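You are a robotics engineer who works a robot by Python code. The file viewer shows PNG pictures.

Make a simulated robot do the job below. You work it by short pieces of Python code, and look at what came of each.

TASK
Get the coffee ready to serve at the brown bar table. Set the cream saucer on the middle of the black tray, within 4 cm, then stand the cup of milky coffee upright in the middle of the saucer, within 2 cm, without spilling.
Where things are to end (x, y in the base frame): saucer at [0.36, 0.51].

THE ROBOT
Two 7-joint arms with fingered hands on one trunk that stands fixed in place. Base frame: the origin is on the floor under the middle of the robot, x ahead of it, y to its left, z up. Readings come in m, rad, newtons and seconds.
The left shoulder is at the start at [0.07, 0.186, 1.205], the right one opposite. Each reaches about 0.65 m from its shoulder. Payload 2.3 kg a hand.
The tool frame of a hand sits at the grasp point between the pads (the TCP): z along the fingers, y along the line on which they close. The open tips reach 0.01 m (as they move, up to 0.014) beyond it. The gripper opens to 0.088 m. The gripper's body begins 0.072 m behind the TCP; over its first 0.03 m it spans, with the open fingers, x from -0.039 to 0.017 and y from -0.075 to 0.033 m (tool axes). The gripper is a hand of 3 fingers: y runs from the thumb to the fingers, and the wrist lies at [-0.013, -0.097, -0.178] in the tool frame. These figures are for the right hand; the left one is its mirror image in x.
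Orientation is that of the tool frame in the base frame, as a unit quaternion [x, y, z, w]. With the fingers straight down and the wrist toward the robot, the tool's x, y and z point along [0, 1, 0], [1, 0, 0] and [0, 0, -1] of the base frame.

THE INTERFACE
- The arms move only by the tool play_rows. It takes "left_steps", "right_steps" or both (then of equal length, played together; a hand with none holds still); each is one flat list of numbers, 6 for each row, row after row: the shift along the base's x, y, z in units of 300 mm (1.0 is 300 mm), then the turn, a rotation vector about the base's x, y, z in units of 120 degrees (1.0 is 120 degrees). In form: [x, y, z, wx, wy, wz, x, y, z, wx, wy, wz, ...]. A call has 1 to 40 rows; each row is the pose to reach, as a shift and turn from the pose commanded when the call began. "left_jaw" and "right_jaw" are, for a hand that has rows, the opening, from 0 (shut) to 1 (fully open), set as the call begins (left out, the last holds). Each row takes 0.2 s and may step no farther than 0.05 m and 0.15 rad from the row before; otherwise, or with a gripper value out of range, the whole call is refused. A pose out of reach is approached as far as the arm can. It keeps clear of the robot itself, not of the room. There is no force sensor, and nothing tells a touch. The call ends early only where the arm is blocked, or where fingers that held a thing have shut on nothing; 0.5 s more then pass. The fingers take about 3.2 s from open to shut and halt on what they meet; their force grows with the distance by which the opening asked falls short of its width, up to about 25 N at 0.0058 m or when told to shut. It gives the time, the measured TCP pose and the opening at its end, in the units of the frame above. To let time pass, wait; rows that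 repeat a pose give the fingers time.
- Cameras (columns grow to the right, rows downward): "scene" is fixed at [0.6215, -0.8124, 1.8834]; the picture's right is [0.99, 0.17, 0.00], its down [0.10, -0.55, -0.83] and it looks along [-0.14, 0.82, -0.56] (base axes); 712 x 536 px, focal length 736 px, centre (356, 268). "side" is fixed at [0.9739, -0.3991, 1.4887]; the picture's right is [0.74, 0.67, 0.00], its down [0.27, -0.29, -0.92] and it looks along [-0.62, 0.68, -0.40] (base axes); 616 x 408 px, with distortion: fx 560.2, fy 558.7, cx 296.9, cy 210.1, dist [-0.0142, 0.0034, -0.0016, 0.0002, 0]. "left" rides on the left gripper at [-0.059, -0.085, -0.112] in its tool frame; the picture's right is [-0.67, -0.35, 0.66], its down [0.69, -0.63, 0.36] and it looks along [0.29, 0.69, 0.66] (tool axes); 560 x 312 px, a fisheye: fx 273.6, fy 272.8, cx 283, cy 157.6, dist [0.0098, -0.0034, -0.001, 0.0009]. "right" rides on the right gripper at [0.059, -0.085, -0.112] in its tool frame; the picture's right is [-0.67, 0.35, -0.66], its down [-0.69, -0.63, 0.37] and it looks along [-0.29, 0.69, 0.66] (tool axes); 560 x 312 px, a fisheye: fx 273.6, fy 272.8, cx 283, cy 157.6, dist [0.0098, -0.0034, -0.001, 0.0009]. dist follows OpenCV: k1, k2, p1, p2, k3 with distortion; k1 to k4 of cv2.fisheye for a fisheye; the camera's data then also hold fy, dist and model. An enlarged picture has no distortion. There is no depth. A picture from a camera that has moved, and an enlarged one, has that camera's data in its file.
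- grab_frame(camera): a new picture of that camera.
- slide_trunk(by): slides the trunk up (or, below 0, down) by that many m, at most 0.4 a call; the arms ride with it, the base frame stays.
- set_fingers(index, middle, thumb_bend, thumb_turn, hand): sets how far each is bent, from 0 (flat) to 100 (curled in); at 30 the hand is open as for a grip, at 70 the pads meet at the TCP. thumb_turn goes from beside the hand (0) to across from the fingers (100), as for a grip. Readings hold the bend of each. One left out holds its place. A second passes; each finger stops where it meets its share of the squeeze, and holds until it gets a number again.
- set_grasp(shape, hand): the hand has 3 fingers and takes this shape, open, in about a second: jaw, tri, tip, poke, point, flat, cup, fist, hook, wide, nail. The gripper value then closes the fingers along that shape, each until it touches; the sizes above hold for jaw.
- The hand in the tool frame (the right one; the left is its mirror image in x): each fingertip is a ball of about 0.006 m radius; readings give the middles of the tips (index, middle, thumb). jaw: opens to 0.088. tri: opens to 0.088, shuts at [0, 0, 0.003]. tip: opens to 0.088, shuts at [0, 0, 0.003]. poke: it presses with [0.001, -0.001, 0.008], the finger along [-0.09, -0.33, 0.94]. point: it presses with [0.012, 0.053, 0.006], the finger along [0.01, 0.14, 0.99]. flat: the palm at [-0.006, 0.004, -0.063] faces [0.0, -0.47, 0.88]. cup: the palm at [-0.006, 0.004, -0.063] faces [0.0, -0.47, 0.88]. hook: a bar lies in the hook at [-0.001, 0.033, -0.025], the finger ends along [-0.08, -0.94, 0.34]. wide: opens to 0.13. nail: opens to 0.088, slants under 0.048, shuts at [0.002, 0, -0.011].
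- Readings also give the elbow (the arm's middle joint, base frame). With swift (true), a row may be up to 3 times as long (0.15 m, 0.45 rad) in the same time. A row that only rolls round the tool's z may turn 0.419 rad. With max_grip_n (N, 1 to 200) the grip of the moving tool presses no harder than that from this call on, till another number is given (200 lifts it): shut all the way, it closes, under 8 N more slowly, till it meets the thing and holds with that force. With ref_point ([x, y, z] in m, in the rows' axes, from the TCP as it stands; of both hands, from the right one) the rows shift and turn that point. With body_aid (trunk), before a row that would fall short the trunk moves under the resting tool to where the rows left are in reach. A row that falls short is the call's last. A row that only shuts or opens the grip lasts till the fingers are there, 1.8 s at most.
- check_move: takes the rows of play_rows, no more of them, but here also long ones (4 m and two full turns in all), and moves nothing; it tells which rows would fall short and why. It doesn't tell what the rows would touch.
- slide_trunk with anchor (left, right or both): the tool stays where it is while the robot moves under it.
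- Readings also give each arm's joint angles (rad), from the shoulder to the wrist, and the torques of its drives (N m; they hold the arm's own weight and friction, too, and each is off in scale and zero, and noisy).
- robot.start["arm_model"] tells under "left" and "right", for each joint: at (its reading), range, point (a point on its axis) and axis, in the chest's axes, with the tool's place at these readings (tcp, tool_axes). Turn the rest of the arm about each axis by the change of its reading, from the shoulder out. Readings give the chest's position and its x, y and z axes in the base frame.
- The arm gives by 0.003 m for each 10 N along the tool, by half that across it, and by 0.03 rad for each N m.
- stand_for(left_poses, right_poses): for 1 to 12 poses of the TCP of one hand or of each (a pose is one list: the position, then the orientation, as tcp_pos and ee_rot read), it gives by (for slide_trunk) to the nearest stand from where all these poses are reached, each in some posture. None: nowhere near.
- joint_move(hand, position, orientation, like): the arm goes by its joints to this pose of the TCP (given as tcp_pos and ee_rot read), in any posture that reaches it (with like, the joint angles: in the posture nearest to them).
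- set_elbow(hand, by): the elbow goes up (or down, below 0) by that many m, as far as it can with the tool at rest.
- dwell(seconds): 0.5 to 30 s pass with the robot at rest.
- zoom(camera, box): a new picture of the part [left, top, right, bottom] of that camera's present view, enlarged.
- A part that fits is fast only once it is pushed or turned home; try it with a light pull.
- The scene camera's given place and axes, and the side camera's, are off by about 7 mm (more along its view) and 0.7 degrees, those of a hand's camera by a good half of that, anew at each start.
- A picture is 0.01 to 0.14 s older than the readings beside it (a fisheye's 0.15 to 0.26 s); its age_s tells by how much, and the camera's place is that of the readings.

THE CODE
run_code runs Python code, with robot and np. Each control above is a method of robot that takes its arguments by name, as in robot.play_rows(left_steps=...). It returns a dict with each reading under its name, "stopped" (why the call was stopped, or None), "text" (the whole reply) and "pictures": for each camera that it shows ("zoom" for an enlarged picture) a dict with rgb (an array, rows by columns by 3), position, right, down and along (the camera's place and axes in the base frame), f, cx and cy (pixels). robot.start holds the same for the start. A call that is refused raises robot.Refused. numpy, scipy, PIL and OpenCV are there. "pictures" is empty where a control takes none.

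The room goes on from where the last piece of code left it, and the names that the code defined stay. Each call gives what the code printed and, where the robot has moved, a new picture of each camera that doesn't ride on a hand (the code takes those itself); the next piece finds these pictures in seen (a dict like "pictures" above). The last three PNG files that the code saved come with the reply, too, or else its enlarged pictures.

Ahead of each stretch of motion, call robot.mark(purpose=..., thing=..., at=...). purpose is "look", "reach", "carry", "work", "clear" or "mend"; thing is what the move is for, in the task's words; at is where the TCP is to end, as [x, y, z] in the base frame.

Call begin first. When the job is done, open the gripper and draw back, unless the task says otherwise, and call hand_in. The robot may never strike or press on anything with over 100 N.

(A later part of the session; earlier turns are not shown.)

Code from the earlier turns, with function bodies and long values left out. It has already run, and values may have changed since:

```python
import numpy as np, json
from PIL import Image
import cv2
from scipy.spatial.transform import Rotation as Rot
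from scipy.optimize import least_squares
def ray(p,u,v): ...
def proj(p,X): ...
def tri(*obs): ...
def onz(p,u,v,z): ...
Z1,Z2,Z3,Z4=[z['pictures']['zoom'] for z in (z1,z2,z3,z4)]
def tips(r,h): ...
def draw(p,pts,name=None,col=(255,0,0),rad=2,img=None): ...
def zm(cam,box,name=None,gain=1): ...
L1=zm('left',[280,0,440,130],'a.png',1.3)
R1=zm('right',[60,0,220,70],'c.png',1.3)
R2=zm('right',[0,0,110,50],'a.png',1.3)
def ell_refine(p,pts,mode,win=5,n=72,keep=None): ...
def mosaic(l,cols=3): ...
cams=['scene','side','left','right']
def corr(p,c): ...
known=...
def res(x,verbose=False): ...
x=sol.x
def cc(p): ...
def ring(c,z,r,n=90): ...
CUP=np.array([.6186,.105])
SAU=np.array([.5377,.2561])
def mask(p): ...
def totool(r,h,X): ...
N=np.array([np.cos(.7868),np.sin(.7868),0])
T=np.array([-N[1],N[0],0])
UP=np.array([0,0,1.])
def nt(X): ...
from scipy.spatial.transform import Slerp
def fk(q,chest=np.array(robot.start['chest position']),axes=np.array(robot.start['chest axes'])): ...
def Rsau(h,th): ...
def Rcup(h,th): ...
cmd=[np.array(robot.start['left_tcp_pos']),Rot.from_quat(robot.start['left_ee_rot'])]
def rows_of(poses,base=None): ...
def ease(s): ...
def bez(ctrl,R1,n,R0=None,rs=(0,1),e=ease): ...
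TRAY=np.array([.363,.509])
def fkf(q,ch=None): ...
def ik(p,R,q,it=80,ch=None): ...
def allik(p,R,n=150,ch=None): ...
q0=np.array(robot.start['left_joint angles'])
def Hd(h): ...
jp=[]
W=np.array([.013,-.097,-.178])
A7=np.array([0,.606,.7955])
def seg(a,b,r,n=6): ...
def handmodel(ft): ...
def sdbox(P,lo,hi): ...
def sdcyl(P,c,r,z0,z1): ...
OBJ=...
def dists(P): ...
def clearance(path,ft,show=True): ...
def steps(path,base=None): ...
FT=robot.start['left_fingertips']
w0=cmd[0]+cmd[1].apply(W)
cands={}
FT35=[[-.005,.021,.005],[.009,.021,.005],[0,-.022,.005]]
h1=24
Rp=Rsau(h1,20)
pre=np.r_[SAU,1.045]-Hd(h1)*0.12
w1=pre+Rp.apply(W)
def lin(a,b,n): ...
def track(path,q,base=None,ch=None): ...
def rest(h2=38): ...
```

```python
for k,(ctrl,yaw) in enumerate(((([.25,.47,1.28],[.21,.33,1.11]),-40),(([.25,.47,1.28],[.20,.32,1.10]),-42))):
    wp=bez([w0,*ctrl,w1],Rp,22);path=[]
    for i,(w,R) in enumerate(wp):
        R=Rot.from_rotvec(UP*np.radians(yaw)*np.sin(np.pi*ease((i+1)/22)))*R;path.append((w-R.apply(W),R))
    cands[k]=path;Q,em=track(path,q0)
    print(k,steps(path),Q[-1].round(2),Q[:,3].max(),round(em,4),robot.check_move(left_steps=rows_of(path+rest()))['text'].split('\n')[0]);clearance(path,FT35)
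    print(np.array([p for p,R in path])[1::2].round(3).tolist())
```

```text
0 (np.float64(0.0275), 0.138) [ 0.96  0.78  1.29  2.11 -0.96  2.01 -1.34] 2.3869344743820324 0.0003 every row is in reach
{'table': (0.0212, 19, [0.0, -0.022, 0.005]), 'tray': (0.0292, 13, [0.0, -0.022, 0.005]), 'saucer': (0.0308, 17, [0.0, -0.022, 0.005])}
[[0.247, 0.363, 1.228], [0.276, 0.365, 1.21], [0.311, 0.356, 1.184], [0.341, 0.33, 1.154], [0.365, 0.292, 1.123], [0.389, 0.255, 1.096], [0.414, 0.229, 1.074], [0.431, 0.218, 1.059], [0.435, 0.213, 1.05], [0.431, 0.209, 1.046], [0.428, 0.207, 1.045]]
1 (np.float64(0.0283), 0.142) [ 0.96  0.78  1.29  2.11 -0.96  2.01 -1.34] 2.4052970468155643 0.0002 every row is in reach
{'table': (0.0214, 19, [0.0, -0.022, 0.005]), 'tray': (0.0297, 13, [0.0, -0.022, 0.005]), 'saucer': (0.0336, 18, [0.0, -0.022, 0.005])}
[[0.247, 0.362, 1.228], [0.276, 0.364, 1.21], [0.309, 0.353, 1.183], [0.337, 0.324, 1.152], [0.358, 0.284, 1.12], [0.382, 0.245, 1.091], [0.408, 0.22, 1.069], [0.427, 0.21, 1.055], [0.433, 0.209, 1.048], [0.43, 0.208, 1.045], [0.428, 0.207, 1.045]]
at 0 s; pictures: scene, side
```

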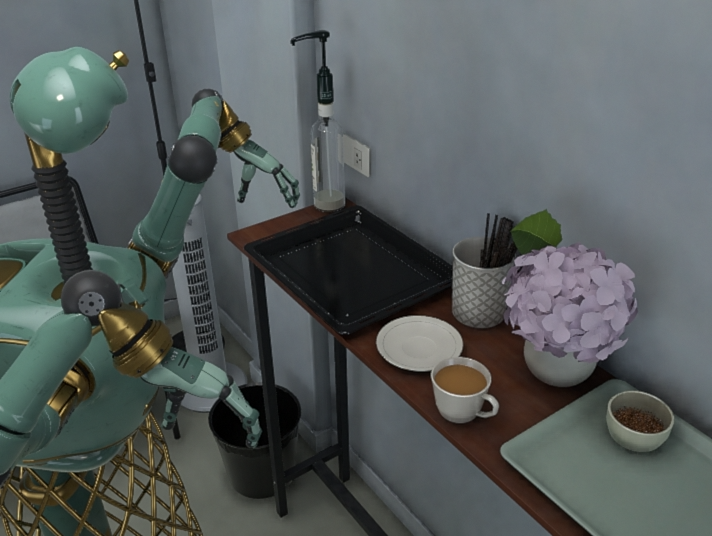

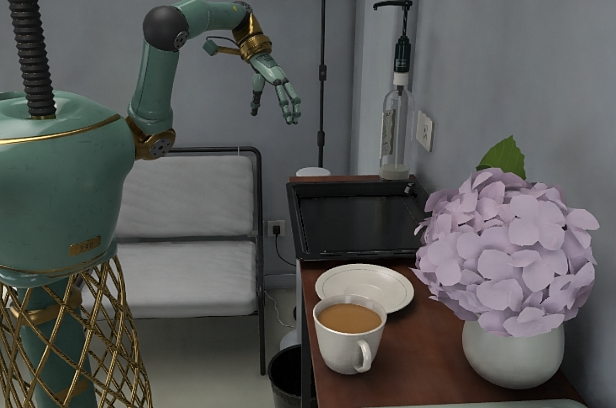

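```python
def show(r):
    for k in ('stopped','time','left_tcp_pos','left_ee_rot','left_opening','left_bend','left_fingertips','left_joint angles','left_joint torques','left_elbow','chest position'): print(k,r.get(k))
    print('err',np.array(r['left_tcp_pos'])-cmd[0],np.degrees((Rot.from_quat(r['left_ee_rot'])*cmd[1].inv()).as_rotvec()))
    print('tips',tips(r,'left').round(4).tolist())
def go(path,jaw=None,**kw):
    global last
    if jaw is not None: kw['left_jaw']=jaw
    last=robot.play_rows(left_steps=rows_of(path),**kw)
    cmd[0],cmd[1]=np.array(path[-1][0]),path[-1][1]
    show(last)
    if last['stopped']: print(last['text'])
    return last
robot.mark(purpose='reach',thing='cream saucer',at=[float(v) for v in pre])
r=go(cands[1],jaw=0.35);print(r['text']);print(r['pictures'].keys())
def gf(cam,name=None,s=2,gain=1.3):
    p=robot.grab_frame(camera=cam)['pictures'][cam];p['cam']=cam
    if name: Image.fromarray((255*(p['rgb']/255.)**(1/gain)).astype(np.uint8)).resize((p['rgb'].shape[1]*s,p['rgb'].shape[0]*s),Image.LANCZOS).save(name)
    return p
P1=gf('left','a.png')
P2=zm('side',[200,220,380,340],'b.png',1.3)
P3=zm('scene',[260,290,420,410],'c.png',1.3)
```

```text
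stopped None
time 5.5
left_tcp_pos [0.4259, 0.2078, 1.0445]
left_ee_rot [0.446, 0.686, 0.483, 0.311]
left_opening 0.0308
left_bend [56.0, 56.0, 56.0, 100.0]
left_fingertips [[-0.0052, 0.0211, 0.0025], [0.0092, 0.0208, 0.0027], [-0.0001, -0.0217, 0.0023]]
left_joint angles [0.96, 0.785, 1.279, 2.115, -0.972, 2.021, -1.346]
left_joint torques [6.1, 1.36, 1.38, 1.16, -0.44, 0.11, 0.01]
left_elbow [0.2103, 0.3332, 1.0994]
chest position [0.0051, -0.0012, 1.2055]
err [-0.0022  0.0005 -0.0005] [ 0.2754 -0.0341  0.107 ]
tips [[0.4367, 0.2069, 1.0635], [0.4309, 0.22, 1.0632], [0.4212, 0.2057, 1.0233]]
time: 5.5
left_tcp_pos: [0.4259, 0.2078, 1.0445]
left_ee_rot: [0.446, 0.686, 0.483, 0.311]
left_opening: 0.0308
left_shape: jaw
left_bend: [56.0, 56.0, 56.0, 100.0]
left_fingertips: [[-0.0052, 0.0211, 0.0025], [0.0092, 0.0208, 0.0027], [-0.0001, -0.0217, 0.0023]]
left_joint angles: [0.96, 0.785, 1.279, 2.115, -0.972, 2.021, -1.346]
left_joint torques: [6.1, 1.36, 1.38, 1.16, -0.44, 0.11, 0.01]
left_elbow: [0.2103, 0.3332, 1.0994]
right_tcp_pos: [0.3466, -0.2586, 1.2816]
right_ee_rot: [0.707, 0.707, 0.0, -0.002]
right_opening: 0.0877
right_shape: jaw
right_bend: [30.0, 30.0, 30.0, 97.0]
right_fingertips: [[0.0054, 0.0486, 0.0012], [-0.0094, 0.0505, 0.0028], [0.0001, -0.0498, 0.0016]]
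right_joint angles: [2.609, 1.093, 1.484, 1.737, 1.794, 1.796, -2.478]
right_joint torques: [2.77, -2.43, 1.63, -0.94, -0.21, -0.38, 0.07]
right_elbow: [0.1364, -0.3787, 1.3103]
left joints allow a turn about the tool's z of: [1.745, -1.745]
trunk travel left (down, up): [-0.763, 0.077]
chest position: [0.0051, -0.0012, 1.2055]
chest axes: [[1.0, 0.0, -0.0036], [0.0, 1.0, 0.0007], [0.0036, -0.0007, 1.0]]
dict_keys([])
at 5 s; pictures: scene, side, a.png, b.png, c.png
```

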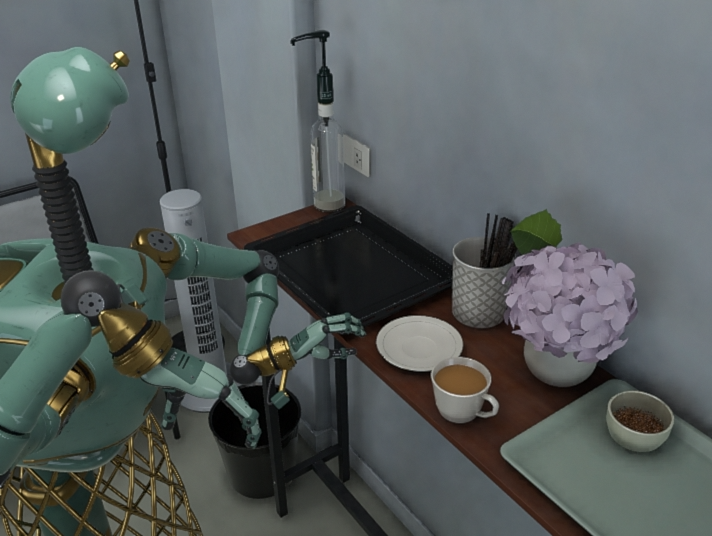

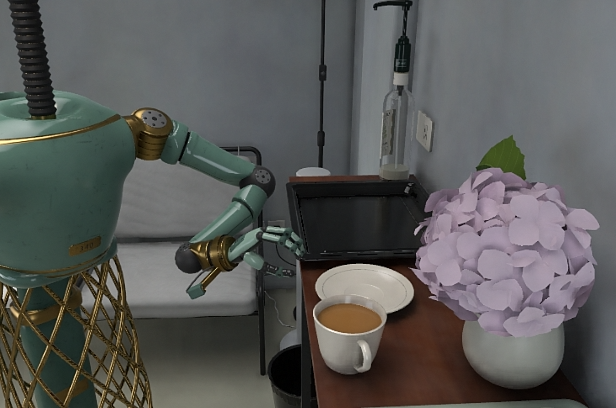

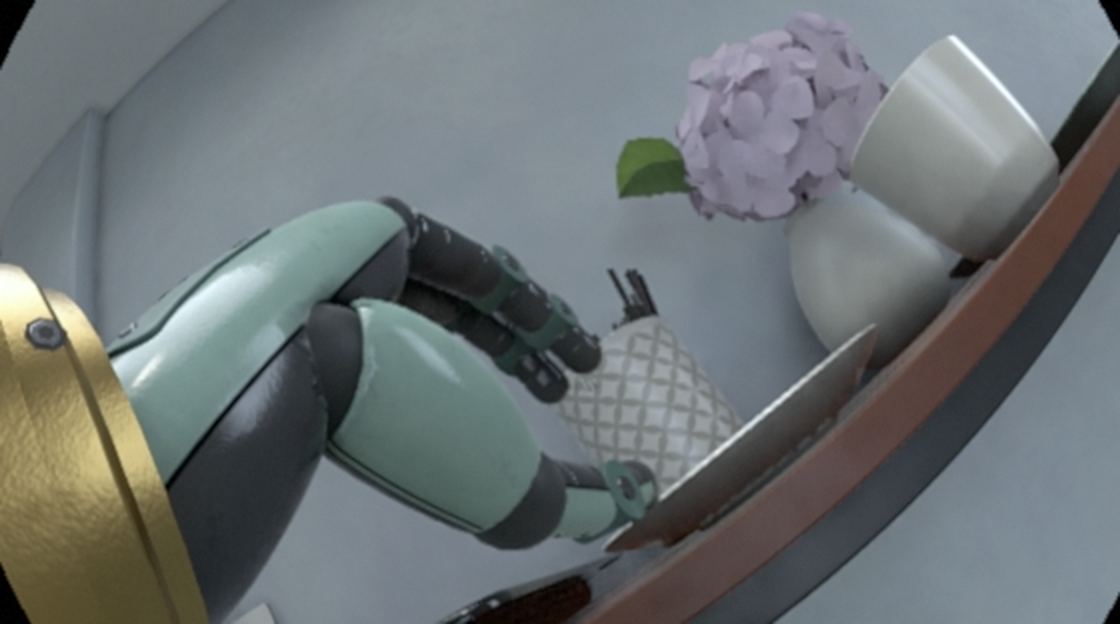

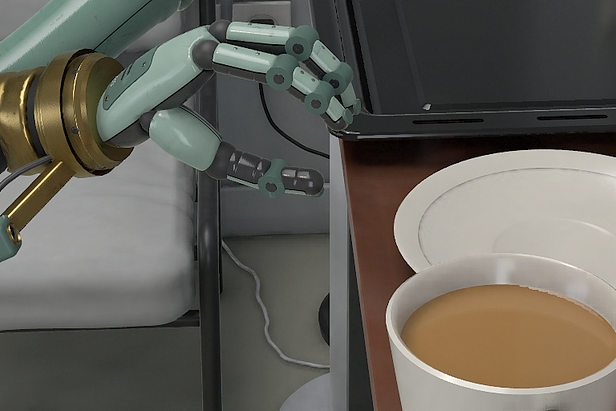

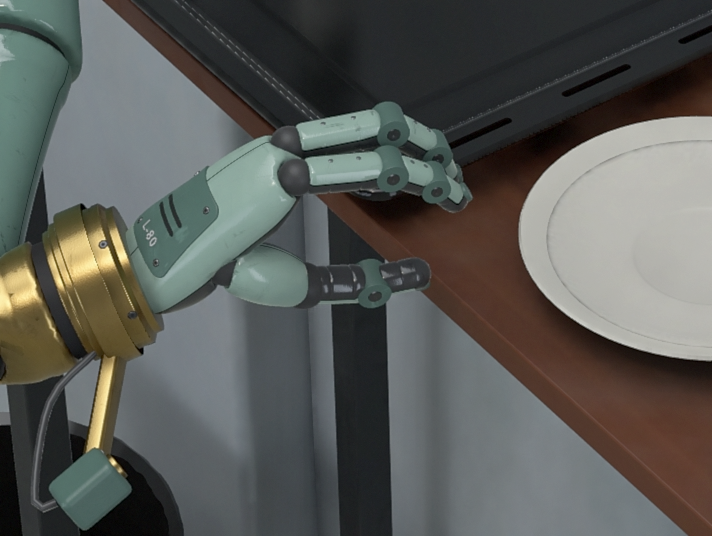

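```python
P4=zm('left',[285,140,455,300],None)
P5=zm('left',[410,5,545,145],None)
def rectify(p,center,look,half=(.1,.03),res_=.0002,gain=1.8):
    # vertical plane through center, facing the camera
    d=np.array(center)-p['position'] if look is None else np.array(look,float);d[2]=0;d/=np.linalg.norm(d);u=np.cross(d,UP)
    a=np.arange(-half[0],half[0],res_);b=np.arange(half[1],-half[1],-res_)
    X=np.array(center)+a[None,:,None]*u+b[:,None,None]*UP
    uv=proj(p,X.reshape(-1,3)).reshape(len(b),len(a),2).astype(np.float32)
    im=cv2.remap(p['rgb'],uv[...,0],uv[...,1],cv2.INTER_CUBIC);im=(255*(im/255.)**(1/gain)).astype(np.uint8)
    for s in np.arange(-.2,.2,.01):
        for z in np.arange(.9,1.2,.01):
            cv2.circle(im,(int(round((s+half[0])/res_)),int(round((center[2]+half[1]-z)/res_))),1 if abs(s)>1e-6 and abs(z-1)>1e-6 else 2,(255,255,0),-1)
    return im
Image.fromarray(np.vstack([rectify(cc(P4),np.r_[SAU,1.01],None),rectify(cc(P5),np.r_[CUP,1.04],None,half=(.1,.06))])).save('a.png')
P6=zm('side',[235,220,325,285],'b.png',1.5)
P7=zm('scene',[300,305,385,370],'c.png',1.5)
```

```text
at 5 s; pictures: a.png, b.png, c.png
```

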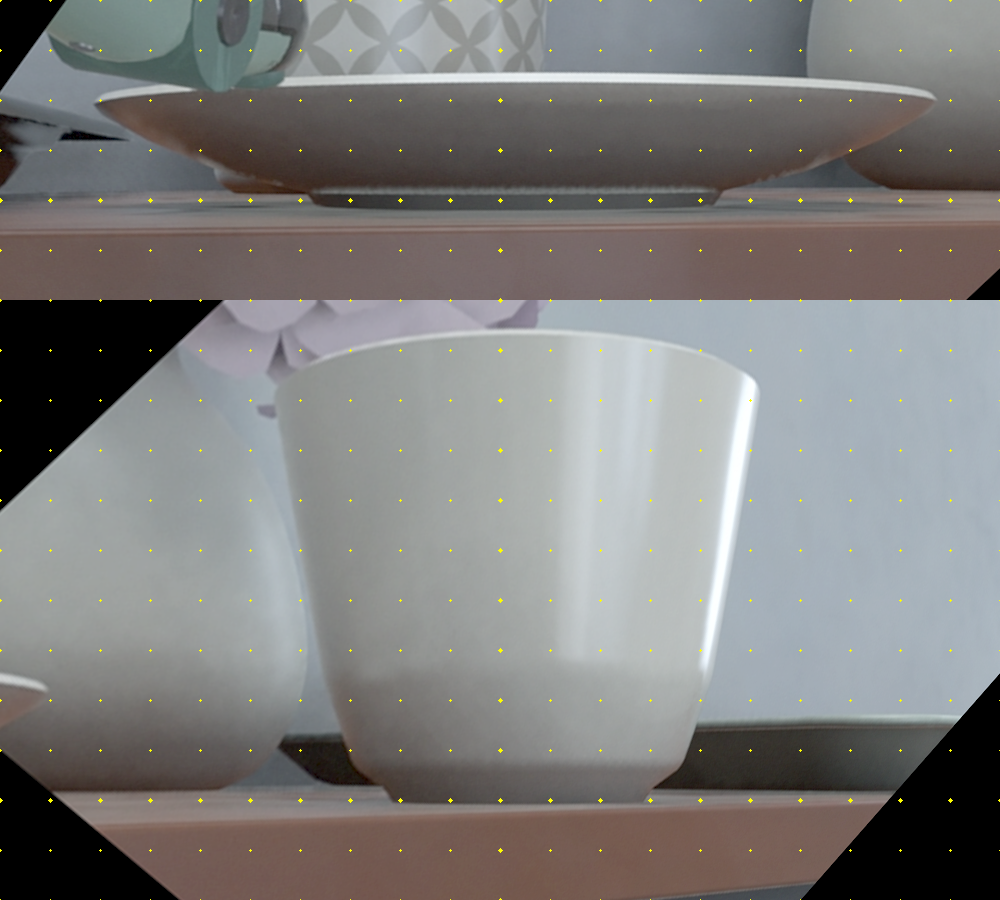

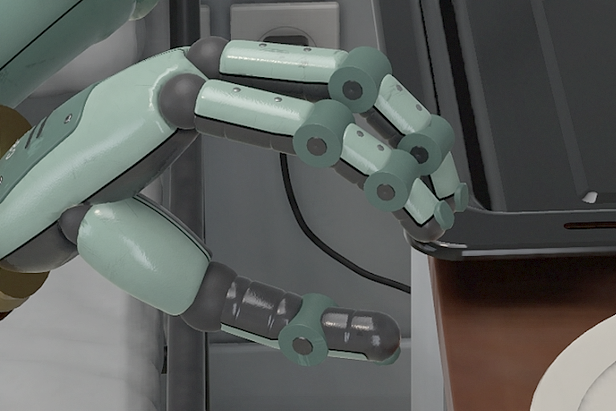

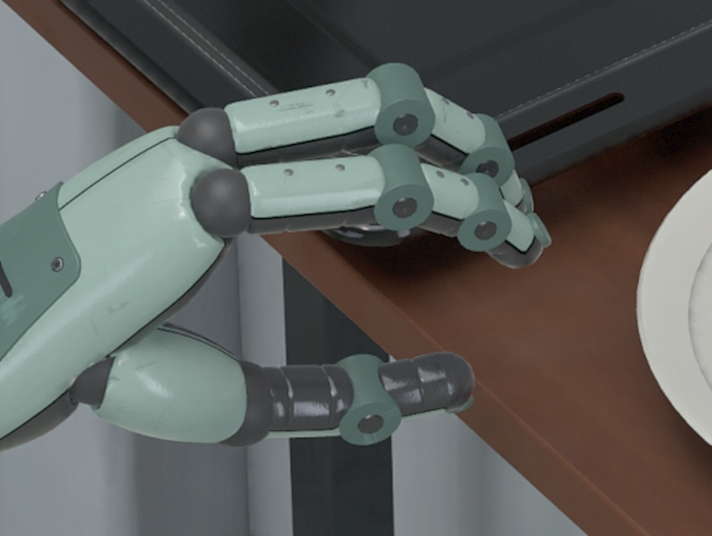

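```python
r1=last
c6_,c7_=cc(P6),cc(P7)
J={'iM':((222,201),(183,100)),'iP':((403,208),(317,146)),'iD':((485,231),(386,192)),'iT':((517,243),(425,218)),'mM':((207,137),(210,60)),'mP':((405,125),(351,90)),'mD':((487,168),(418,154)),'tB':((98,385),(82,226)),'tM':((240,403),(207,296)),'tI':((370,424),(302,346)),'tT':((447,380),(375,336))}
for k,(a,b) in J.items():
    X,e=tri((c7_,*a),(c6_,*b));print(k,totool(r1,'left',X),e)
robot.mark(purpose='reach',thing='cream saucer',at=[0.472,0.227,1.029])
last=robot.set_fingers(index=72,middle=72,hand='left');show(last);r2=last
P8=zm('left',[250,150,360,285],'a.png',1.6)
P9=zm('side',[235,220,325,285],'b.png',1.5)
P10=zm('scene',[300,305,385,370],'c.png',1.5)
```

```text
iM [-0.0093  0.0253 -0.0661] [0.0003, 0.0003]
iP [-0.0135  0.0326 -0.0281] [0.0001, 0.0001]
iD [-0.0119  0.0283 -0.0071] [0.0001, 0.0001]
iT [-0.006   0.0224  0.0041] [0.0003, 0.0003]
mM [ 0.0088  0.0289 -0.0666] [0.0002, 0.0002]
mP [ 0.0018  0.0433 -0.0274] [0.0, 0.0]
mD [ 0.0027  0.0342 -0.0049] [0.0002, 0.0002]
tB [-0.0125 -0.0229 -0.0797] [0.0003, 0.0003]
tM [-0.0036 -0.0308 -0.0426] [0.0003, 0.0003]
tI [-0.0071 -0.0296 -0.0132] [0.0, 0.0]
tT [-0.0013 -0.0201  0.0033] [0.0003, 0.0003]
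stopped None
time 6.4
left_tcp_pos [0.4261, 0.2078, 1.0446]
left_ee_rot [0.446, 0.686, 0.483, 0.311]
left_opening 0.0101
left_bend [72.0, 72.0, 56.0, 100.0]
left_fingertips [[-0.0056, 0.0017, 0.0029], [0.009, 0.0034, -0.0002], [-0.0005, -0.022, 0.0023]]
left_joint angles [0.958, 0.785, 1.279, 2.114, -0.972, 2.019, -1.346]
left_joint torques [6.09, 0.9, 1.41, 1.4, -0.39, 0.13, 0.03]
left_elbow [0.2103, 0.3332, 1.0994]
chest position [0.005, -0.0011, 1.2055]
err [-0.002   0.0005 -0.0004] [ 0.2754 -0.0341  0.107 ]
tips [[0.4314, 0.204, 1.0452], [0.4233, 0.2164, 1.0479], [0.4214, 0.2053, 1.0231]]
at 6 s; pictures: scene, side, a.png, b.png, c.png
```

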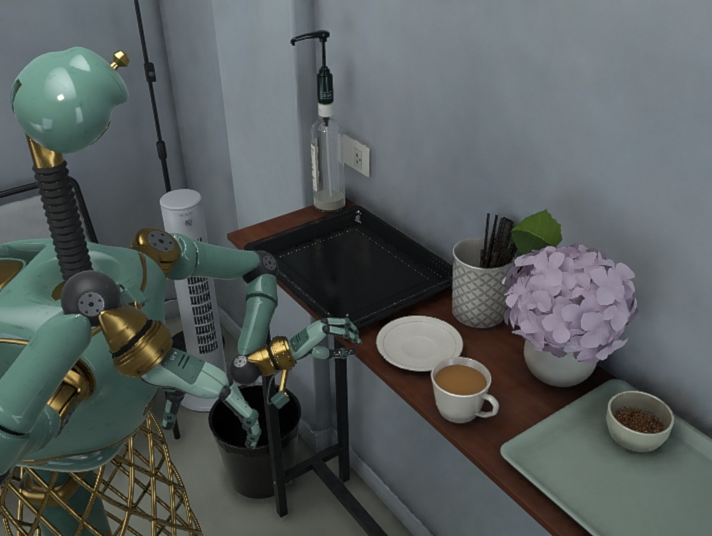

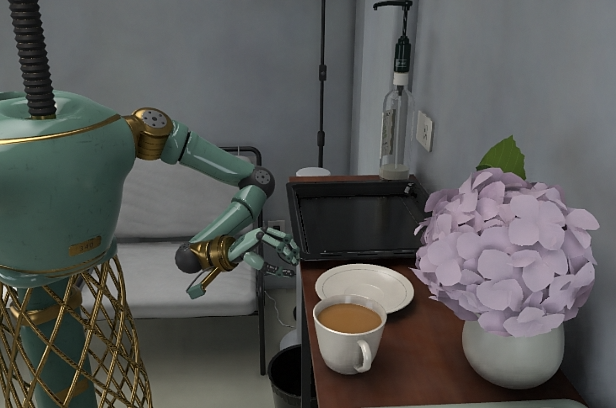

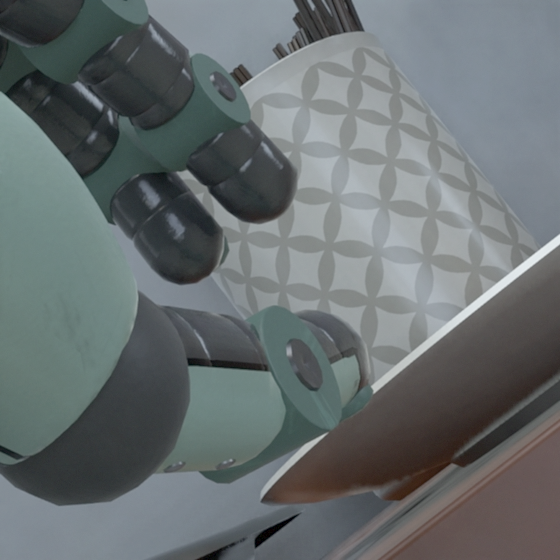

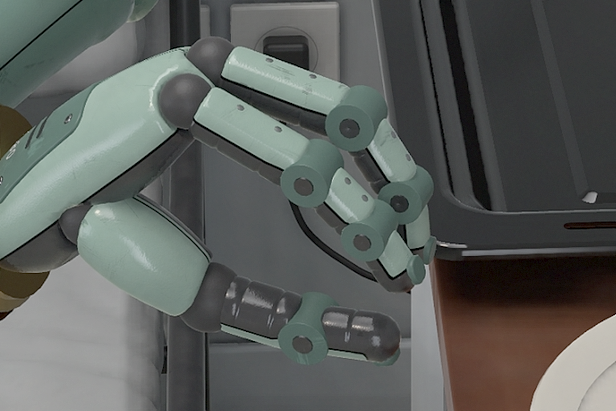

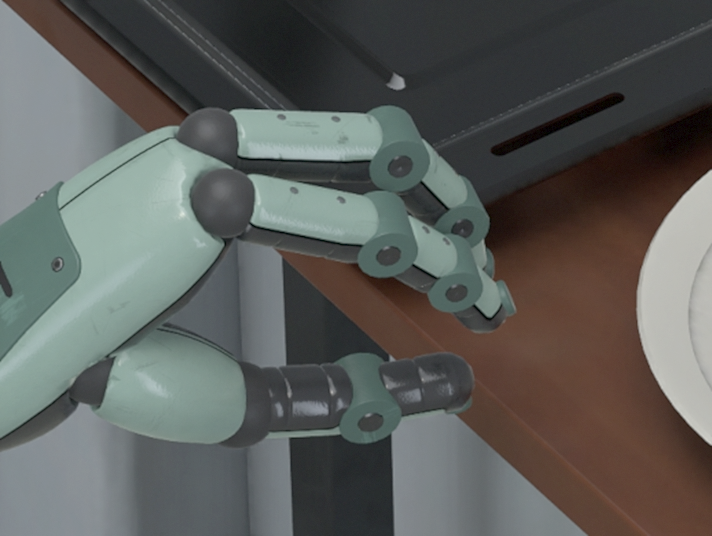

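```python
t1,t2=tips(r1,'left'),tips(r2,'left')
known+= [(P7,t1[0],(517,243)),(P7,t1[2],(447,380)),(P6,t1[0],(425,218)),(P6,t1[2],(375,336)),(P8,t2[0],(257,182)),(P8,t2[1],(183,243))]
def unrect(p,center,px,py,half,res_=.0002):
    q=cc(p);d=np.array(center)-q['position'];d[2]=0;d/=np.linalg.norm(d);u=np.cross(d,UP)
    return proj(q,np.array(center)+(px*res_-half[0])*u+(half[1]-py*res_)*UP)[0]
sil=[('so',P4,unrect(P4,np.r_[SAU,1.01],*a,(.1,.03))) for a in((95,101),(937,97),(500,72),(700,74),(350,75))]+[('co',P5,unrect(P5,np.r_[CUP,1.04],*a,(.1,.06))) for a in((275,95),(760,88),(520,29),(400,39),(650,39))]
edge=[(Z1,[(0,181),(200,361),(394,535)]),(Z2,[(112,40),(160,410)]),(L1,[(344,440)]),(R1,[(0,194)]),(R2,[(0,357)]),(Z3,[(20,165)])]
tedge=[(P4,unrect(P4,np.r_[SAU,1.01],*a,(.1,.03))) for a in((100,231),(900,222))]
def res2(x,verbose=False):
    r=list(res(x,verbose));y=x[24:];circ={'so':(y[0],y[1],y[2],y[3]),'co':y[6:10]}
    for k,p,uv in sil:
        o,d=ray(corr(p,x[12:18]),*uv);c=circ[k];V=ring(c[:2],c[2],c[3],3000)-o
        D=V-np.outer(V@d,d);e=np.linalg.norm(D,axis=1).min();r.append(e/.0005)
        if verbose: print('sil',k,round(e,4))
    for p,uv in tedge:
        o,d=ray(corr(p,x[12:18]),*uv);n_=np.array([np.cos(y[11]),np.sin(y[11]),0]);X=o+d*(y[12]-o@n_)/(d@n_);r.append((X[2]-y[10])/.0007)
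        if verbose: print('tedge',X)
    return np.array(r)
sol2=least_squares(res2,x,loss='soft_l1',x_scale=.01,diff_step=None,max_nfev=200);x2=sol2.x
res2(x2,True);print(x2[:24].reshape(4,6));print(x2[24:])
```

```text
tip scene [-0.0005  0.0005]
tip scene [ 0.0004 -0.0003]
tip side [ 0.     -0.0001]
tip side [ 0.0001 -0.0001]
tip side [ 0.0004 -0.    ]
tip scene [ 0.0003 -0.0001]
tip scene [ 0.0005 -0.0005]
tip scene [-0.0016 -0.0005]
tip scene [-0.0012  0.0002]
tip side [-0.0011 -0.0002]
tip side [-0.0003 -0.0004]
tip left [0.0016 0.0011]
tip left [-0.0007 -0.0005]
so scene 0.0 0.0004
so side 0.0001 0.0004
so left -0.0001 0.0003
so right 0.0 0.0004
si scene -0.0 0.0001
si side -0.0 0.0004
si left 0.0 0.0001
co scene 0.0 0.0001
co side 0.0 0.0002
co right -0.0 0.0004
co left 0.0001 0.0003
edge scene 0.0
edge scene 0.0003
edge scene 0.0008
edge side -0.0006
edge side -0.0008
edge left 0.0013
edge right -0.0002
edge right -0.0005
edge scene 0.0001
com scene [0.0019 0.0002]
com side [-0.0004 -0.0007]
com left [0.0003 0.0004]
sil so 0.0002
sil so 0.0002
sil so 0.0002
sil so 0.0
sil so 0.0002
sil co 0.0004
sil co 0.0004
sil co 0.0001
sil co 0.0004
sil co 0.0002
tedge [0.424  0.234  0.9995]
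tedge [0.4945 0.1635 0.9993]
[[-0.0011 -0.001   0.0032  0.008  -0.0105  0.0135]
 [ 0.0008  0.0039 -0.0072  0.0073  0.0079  0.0044]
 [-0.0052  0.0031  0.0081  0.0008  0.0052 -0.0022]
 [ 0.0009  0.0003 -0.0001 -0.0031  0.0011  0.0004]]
[0.5373 0.2554 1.0195 0.0797 1.0155 0.0675 0.6182 0.1039 1.0792 0.048
 0.9994 0.7847 0.4654 0.387  0.3396 1.0017]
at 6 s; pictures: none, as the robot has not moved
```

```python
x=x2;CC={c:x[6*i:6*i+6] for i,c in enumerate(cams)}
SAU=np.array([.5373,.2554]);CUP=np.array([.6182,.1039])
h1=21;Rg=Rsau(h1,35)
FT14=[[-.0052,.013,.003],[.009,.013,.003],[0,-.0135,.0028]]
FT4=[[-.0052,.007,.003],[.009,.007,.003],[0,-.008,.003]]
th=np.r_[SAU,1.0072]-Hd(h1)*.0735
G=th-Rg.apply([0.0008,-.0135,.0028]);print('G',G)
G0=G-Hd(h1)*.014+UP*.003
pa=bez([cmd[0],G0-Hd(h1)*.016+UP*.006,G0],Rg,8)
print(steps(pa));clearance(pa,FT14)
h2=38;Rc1=Rsau(h1,10);Rc2=Rsau(h2,10);Rpl=Rsau(h2,30)
Lf=G+UP*.06
PL=np.r_[TRAY,1.026]-Hd(h2)*.064
seq=pa+[(G,Rg)]+lin((G,Rg),(Lf,Rc1),5)+lin((Lf,Rc1),(PL+UP*.065,Rc2),6)+lin((PL+UP*.065,Rc2),(PL,Rpl),5)
print(robot.check_move(left_steps=rows_of(seq))['text'].split('\n')[0])
clearance(seq[9:],FT4);clearance(seq[13:],FT4)
Q,em=track(seq,np.array(last['left_joint angles']));print(Q.round(2)[7::3],em)
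```

```text
G [0.4741 0.2303 1.0199]
(np.float64(0.0083), 0.049)
{'table': (0.0027, 7, [0.0, -0.014, 0.003]), 'tray': (0.0426, 7, [0.023, -0.009, -0.094]), 'saucer': (0.0016, 7, [0.0, -0.014, 0.003])}
every row is in reach
{'table': (0.0101, 15, [0.0, -0.008, 0.003]), 'tray': (0.0077, 15, [-0.01, -0.022, -0.069]), 'saucer': (-0.0041, 0, [0.0, -0.008, 0.003])}
{'table': (0.0101, 11, [0.0, -0.008, 0.003]), 'tray': (0.0077, 11, [-0.01, -0.022, -0.069]), 'saucer': (0.0419, 0, [-0.002, -0.011, -0.014])}
[[ 1.04  0.92  1.39  2.13 -0.61  1.72 -1.27]
 [ 1.04  0.89  1.36  2.03 -0.77  1.73 -1.22]
 [ 1.05  0.86  1.32  1.93 -1.01  1.81 -1.19]
 [ 0.97  1.33  1.24  2.16 -1.11  1.87 -1.01]
 [ 0.89  1.73  1.15  2.08 -1.11  1.82 -0.62]
 [ 0.88  1.75  1.15  2.12 -1.    1.68 -0.61]] 0.0001027690701511771
at 6 s; pictures: scene, side
```

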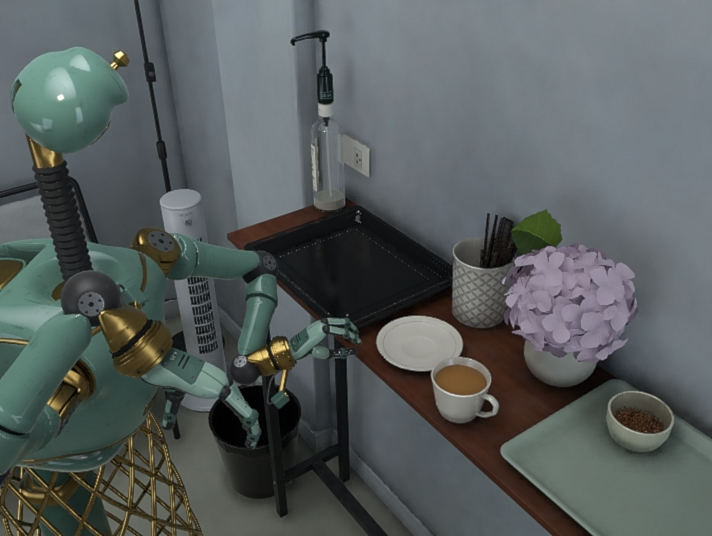

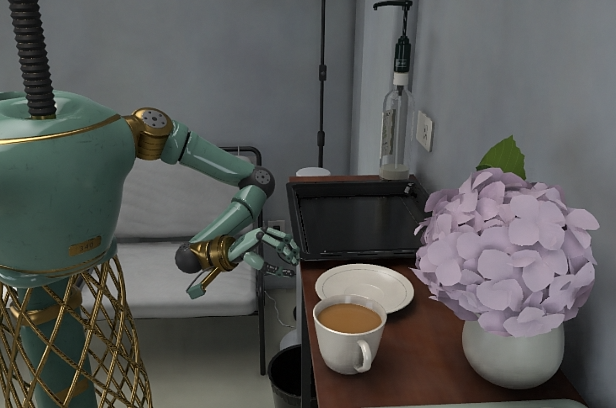

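```python
robot.mark(purpose='reach',thing='cream saucer',at=[float(v) for v in G])
r=go(pa,jaw=0.16)
P11=zm('left',[250,170,380,305],'a.png',1.6)
P12=zm('side',[265,240,355,305],'b.png',1.5)
P13=zm('scene',[335,315,410,372],'c.png',1.5)
```

```text
stopped None
time 8.5
left_tcp_pos [0.4581, 0.2264, 1.022]
left_ee_rot [0.501, 0.731, 0.383, 0.261]
left_opening 0.0134
left_bend [64.0, 64.0, 64.0, 100.0]
left_fingertips [[-0.0048, 0.0128, 0.0027], [0.0094, 0.013, 0.0029], [0.0005, -0.0135, 0.0034]]
left_joint angles [0.991, 0.927, 1.443, 2.149, -0.637, 1.712, -1.297]
left_joint torques [6.42, 1.05, 1.67, 1.56, -0.5, 0.17, 0.03]
left_elbow [0.1973, 0.3568, 1.118]
chest position [0.0052, -0.0008, 1.2052]
err [-0.0029  0.0012 -0.0009] [ 0.1952 -0.1583  0.2146]
tips [[0.4687, 0.2254, 1.031], [0.4638, 0.2387, 1.031], [0.4533, 0.2251, 1.009]]
at 8 s; pictures: scene, side, a.png, b.png, c.png
```

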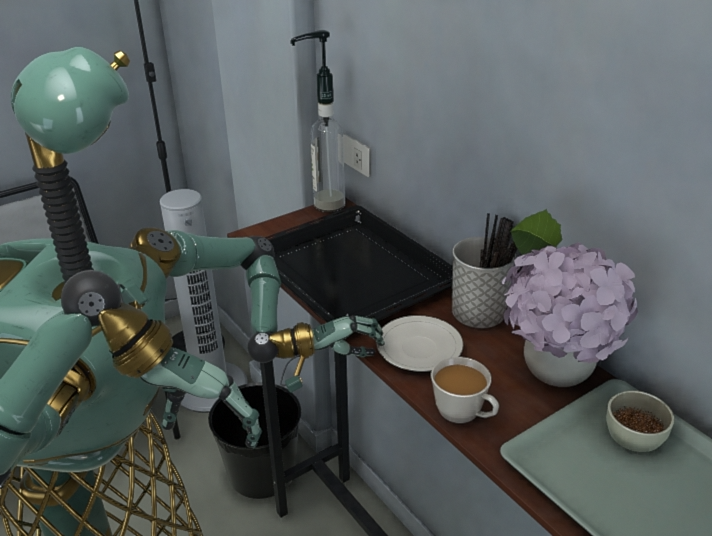

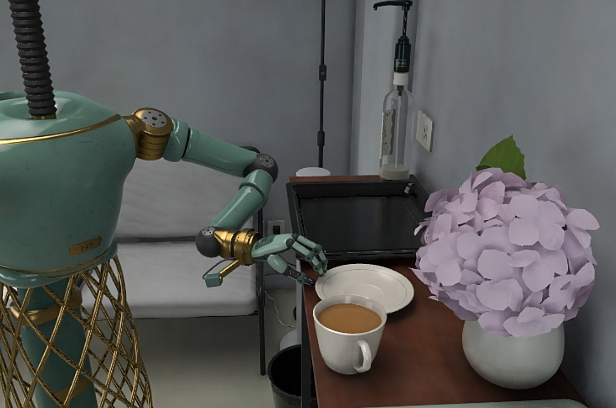

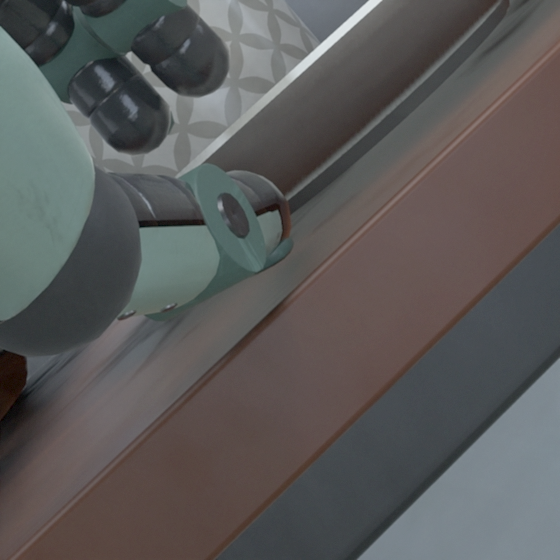

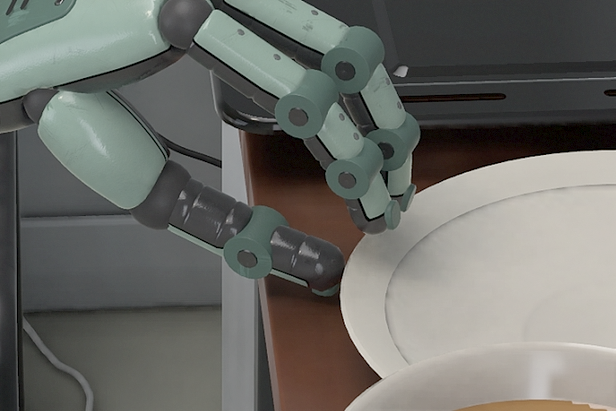

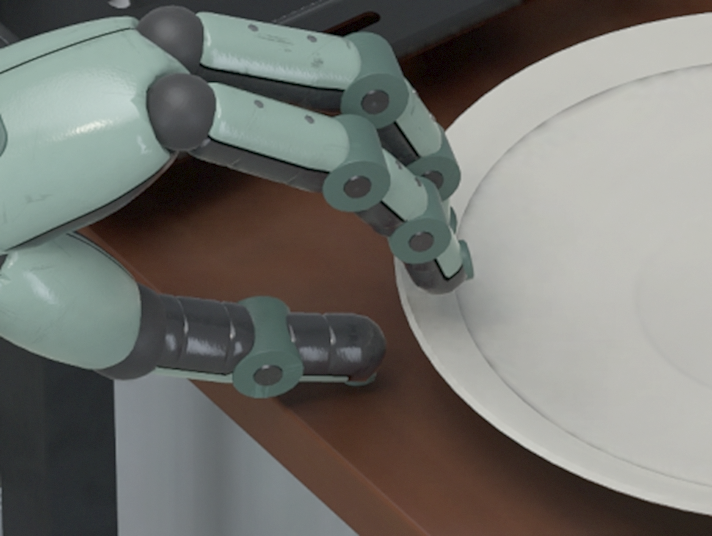

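```python
a_,b_,c_=cc(P13),cc(P12),cc(P11)
print('thumb tip',tri((a_,354,346),(b_,320,265)))
print('thumb IP disc',tri((a_,267,374),(b_,247,259)),tri((a_,267,374),(b_,247,259),(c_,232,214)))
print('index tip',tri((a_,438,264),(b_,371,211)),tri((a_,438,264),(b_,371,211),(c_,190,58)))
print('index DIP',tri((a_,421,241),(b_,347,180)))
print(c_['position'])
o,d=ray(c_,285,300);n_=np.array([np.cos(x[35]),np.sin(x[35]),0]);print('edge',o+d*(x[36]-o@n_)/(d@n_))
tt=tips(last,'left');print('r of tips',np.hypot(*(tt[:,:2]-SAU).T))
Image.fromarray(rectify(c_,np.r_[tt[2,:2],1.01],None,half=(.04,.03),res_=.0001)).save('a.png')
```

```text
thumb tip (array([0.454 , 0.2232, 1.0114]), [0.0003, 0.0003])
thumb IP disc (array([0.4389, 0.2108, 1.0126]), [0.0002, 0.0002]) (array([0.4384, 0.2115, 1.0126]), [0.0004, 0.0006, 0.0008])
index tip (array([0.4704, 0.224 , 1.0334]), [0.0001, 0.0001]) (array([0.4695, 0.2258, 1.0325]), [0.0008, 0.0005, 0.0009])
index DIP (array([0.4682, 0.2166, 1.0448]), [0.0001, 0.0001])
[0.3522 0.1289 1.0207]
edge [0.4407 0.2173 1.001 ]
r of tips [0.0749 0.0753 0.0893]
at 8 s; pictures: a.png
```

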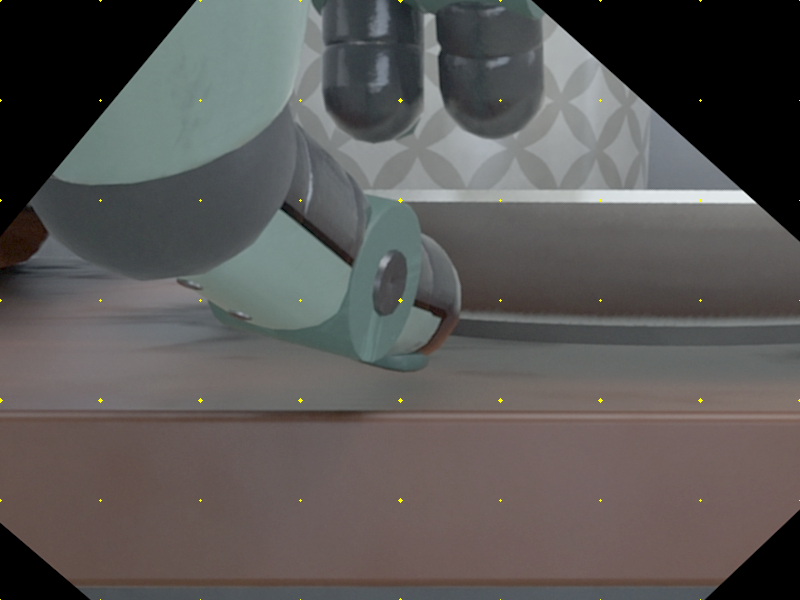

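```python
G=cmd[0]+Hd(h1)*.017-UP*.0023
r=go(bez([cmd[0],cmd[0]+Hd(h1)*.006-UP*.0023,G],Rg,5))
P14=zm('side',[265,240,425,325])
r=go([(G,Rg)],jaw=0.0)
P15=zm('left',[250,150,430,305],None)
Image.fromarray(rectify(cc(P15),np.r_[tips(last,'left')[2,:2],1.015],None,half=(.06,.03),res_=.00012)).save('a.png')
P16=zm('side',[265,240,425,325]);Image.fromarray(np.vstack([P14['rgb'],P16['rgb']])).save('b.png')
P17=zm('scene',[345,300,475,390],'c.png',1.5)
```

```text
stopped None
time 9.9
left_tcp_pos [0.4747, 0.232, 1.0208]
left_ee_rot [0.501, 0.731, 0.383, 0.261]
left_opening 0.0134
left_bend [64.0, 64.0, 64.0, 100.0]
left_fingertips [[-0.0048, 0.0128, 0.0027], [0.0094, 0.013, 0.0029], [0.0005, -0.0135, 0.0034]]
left_joint angles [1.014, 0.92, 1.449, 2.072, -0.609, 1.646, -1.265]
left_joint torques [7.3, 0.95, 1.95, 1.14, -0.43, 0.12, 0.01]
left_elbow [0.2042, 0.3549, 1.1211]
chest position [0.0053, -0.0007, 1.2052]
err [-0.0022  0.0007  0.0002] [ 0.1952 -0.1583  0.2146]
tips [[0.4853, 0.231, 1.0298], [0.4804, 0.2443, 1.0298], [0.4699, 0.2307, 1.0078]]
stopped None
time 11.2
left_tcp_pos [0.4749, 0.2321, 1.0209]
left_ee_rot [0.502, 0.731, 0.382, 0.261]
left_opening 0.0032
left_bend [72.0, 71.0, 68.0, 100.0]
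left_fingertips [[-0.0033, 0.0022, 0.0022], [0.0066, 0.0029, 0.0022], [0.001, -0.0079, 0.0024]]
left_joint angles [1.014, 0.922, 1.449, 2.072, -0.611, 1.646, -1.265]
left_joint torques [6.27, 1.32, 1.7, 1.61, -0.52, 0.17, 0.03]
left_elbow [0.1991, 0.3517, 1.1195]
chest position [0.005, 0.0012, 1.2045]
err [-0.002   0.0008  0.0003] [ 0.1414 -0.0572  0.1009]
tips [[0.4789, 0.2301, 1.0214], [0.4758, 0.2395, 1.022], [0.4722, 0.2321, 1.013]]
at 11 s; pictures: scene, side, a.png, b.png, c.png
```

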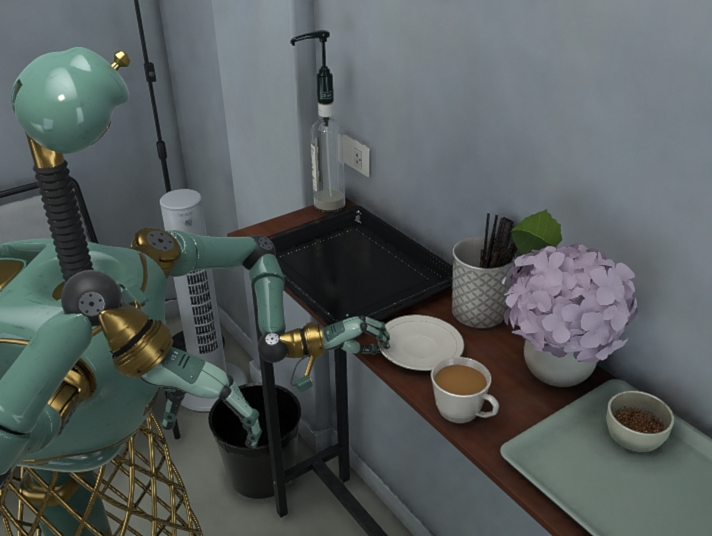

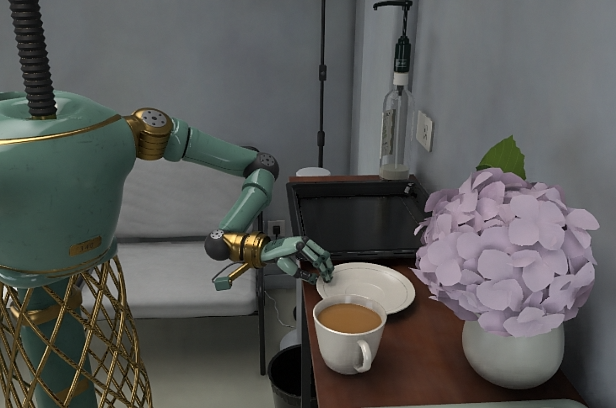

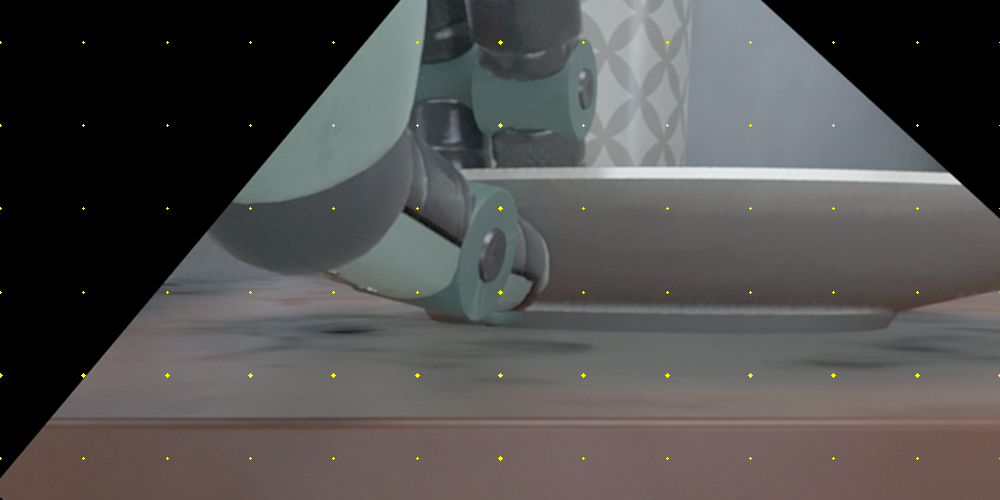

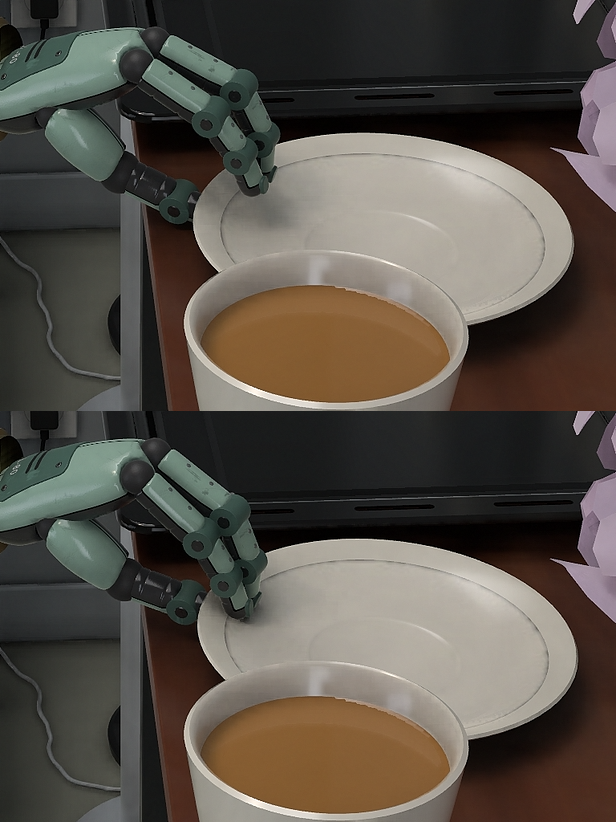

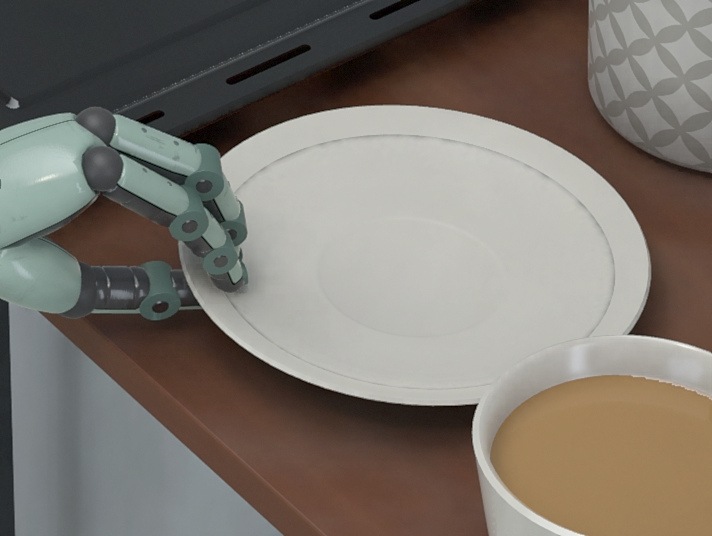

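```python
robot.mark(purpose='carry',thing='cream saucer',at=[float(v) for v in PL])
r=go(bez([cmd[0],cmd[0]+UP*.025],Rsau(h1,10),8))
P18=zm('left',[250,150,450,305],None)
Image.fromarray(rectify(cc(P18),np.r_[tips(last,'left')[2,:2],1.03],None,half=(.08,.04),res_=.00016)).save('a.png')
P19=zm('side',[265,225,425,325],'b.png')
P20=zm('scene',[345,290,475,385],'c.png',1.5)
```

```text
stopped None
time 13.1
left_tcp_pos [0.4753, 0.2314, 1.0443]
left_ee_rot [0.436, 0.631, 0.53, 0.362]
left_opening 0.0016
left_bend [71.0, 71.0, 68.0, 100.0]
left_fingertips [[-0.0051, 0.0042, 0.0025], [0.0071, 0.0038, 0.003], [-0.0013, -0.0049, 0.0012]]
left_joint angles [0.925, 0.805, 1.36, 1.785, -1.077, 1.798, -1.114]
left_joint torques [8.65, 1.61, 2.25, 1.43, -0.64, 0.34, 0.01]
left_elbow [0.2049, 0.3338, 1.0962]
chest position [0.0055, 0.0012, 1.205]
err [-0.0016  0.0001 -0.0013] [ 0.2295  0.2521 -0.0311]
tips [[0.4801, 0.2278, 1.048], [0.4761, 0.2393, 1.0475], [0.4761, 0.2303, 1.0393]]
at 13 s; pictures: scene, side, a.png, b.png, c.png
```

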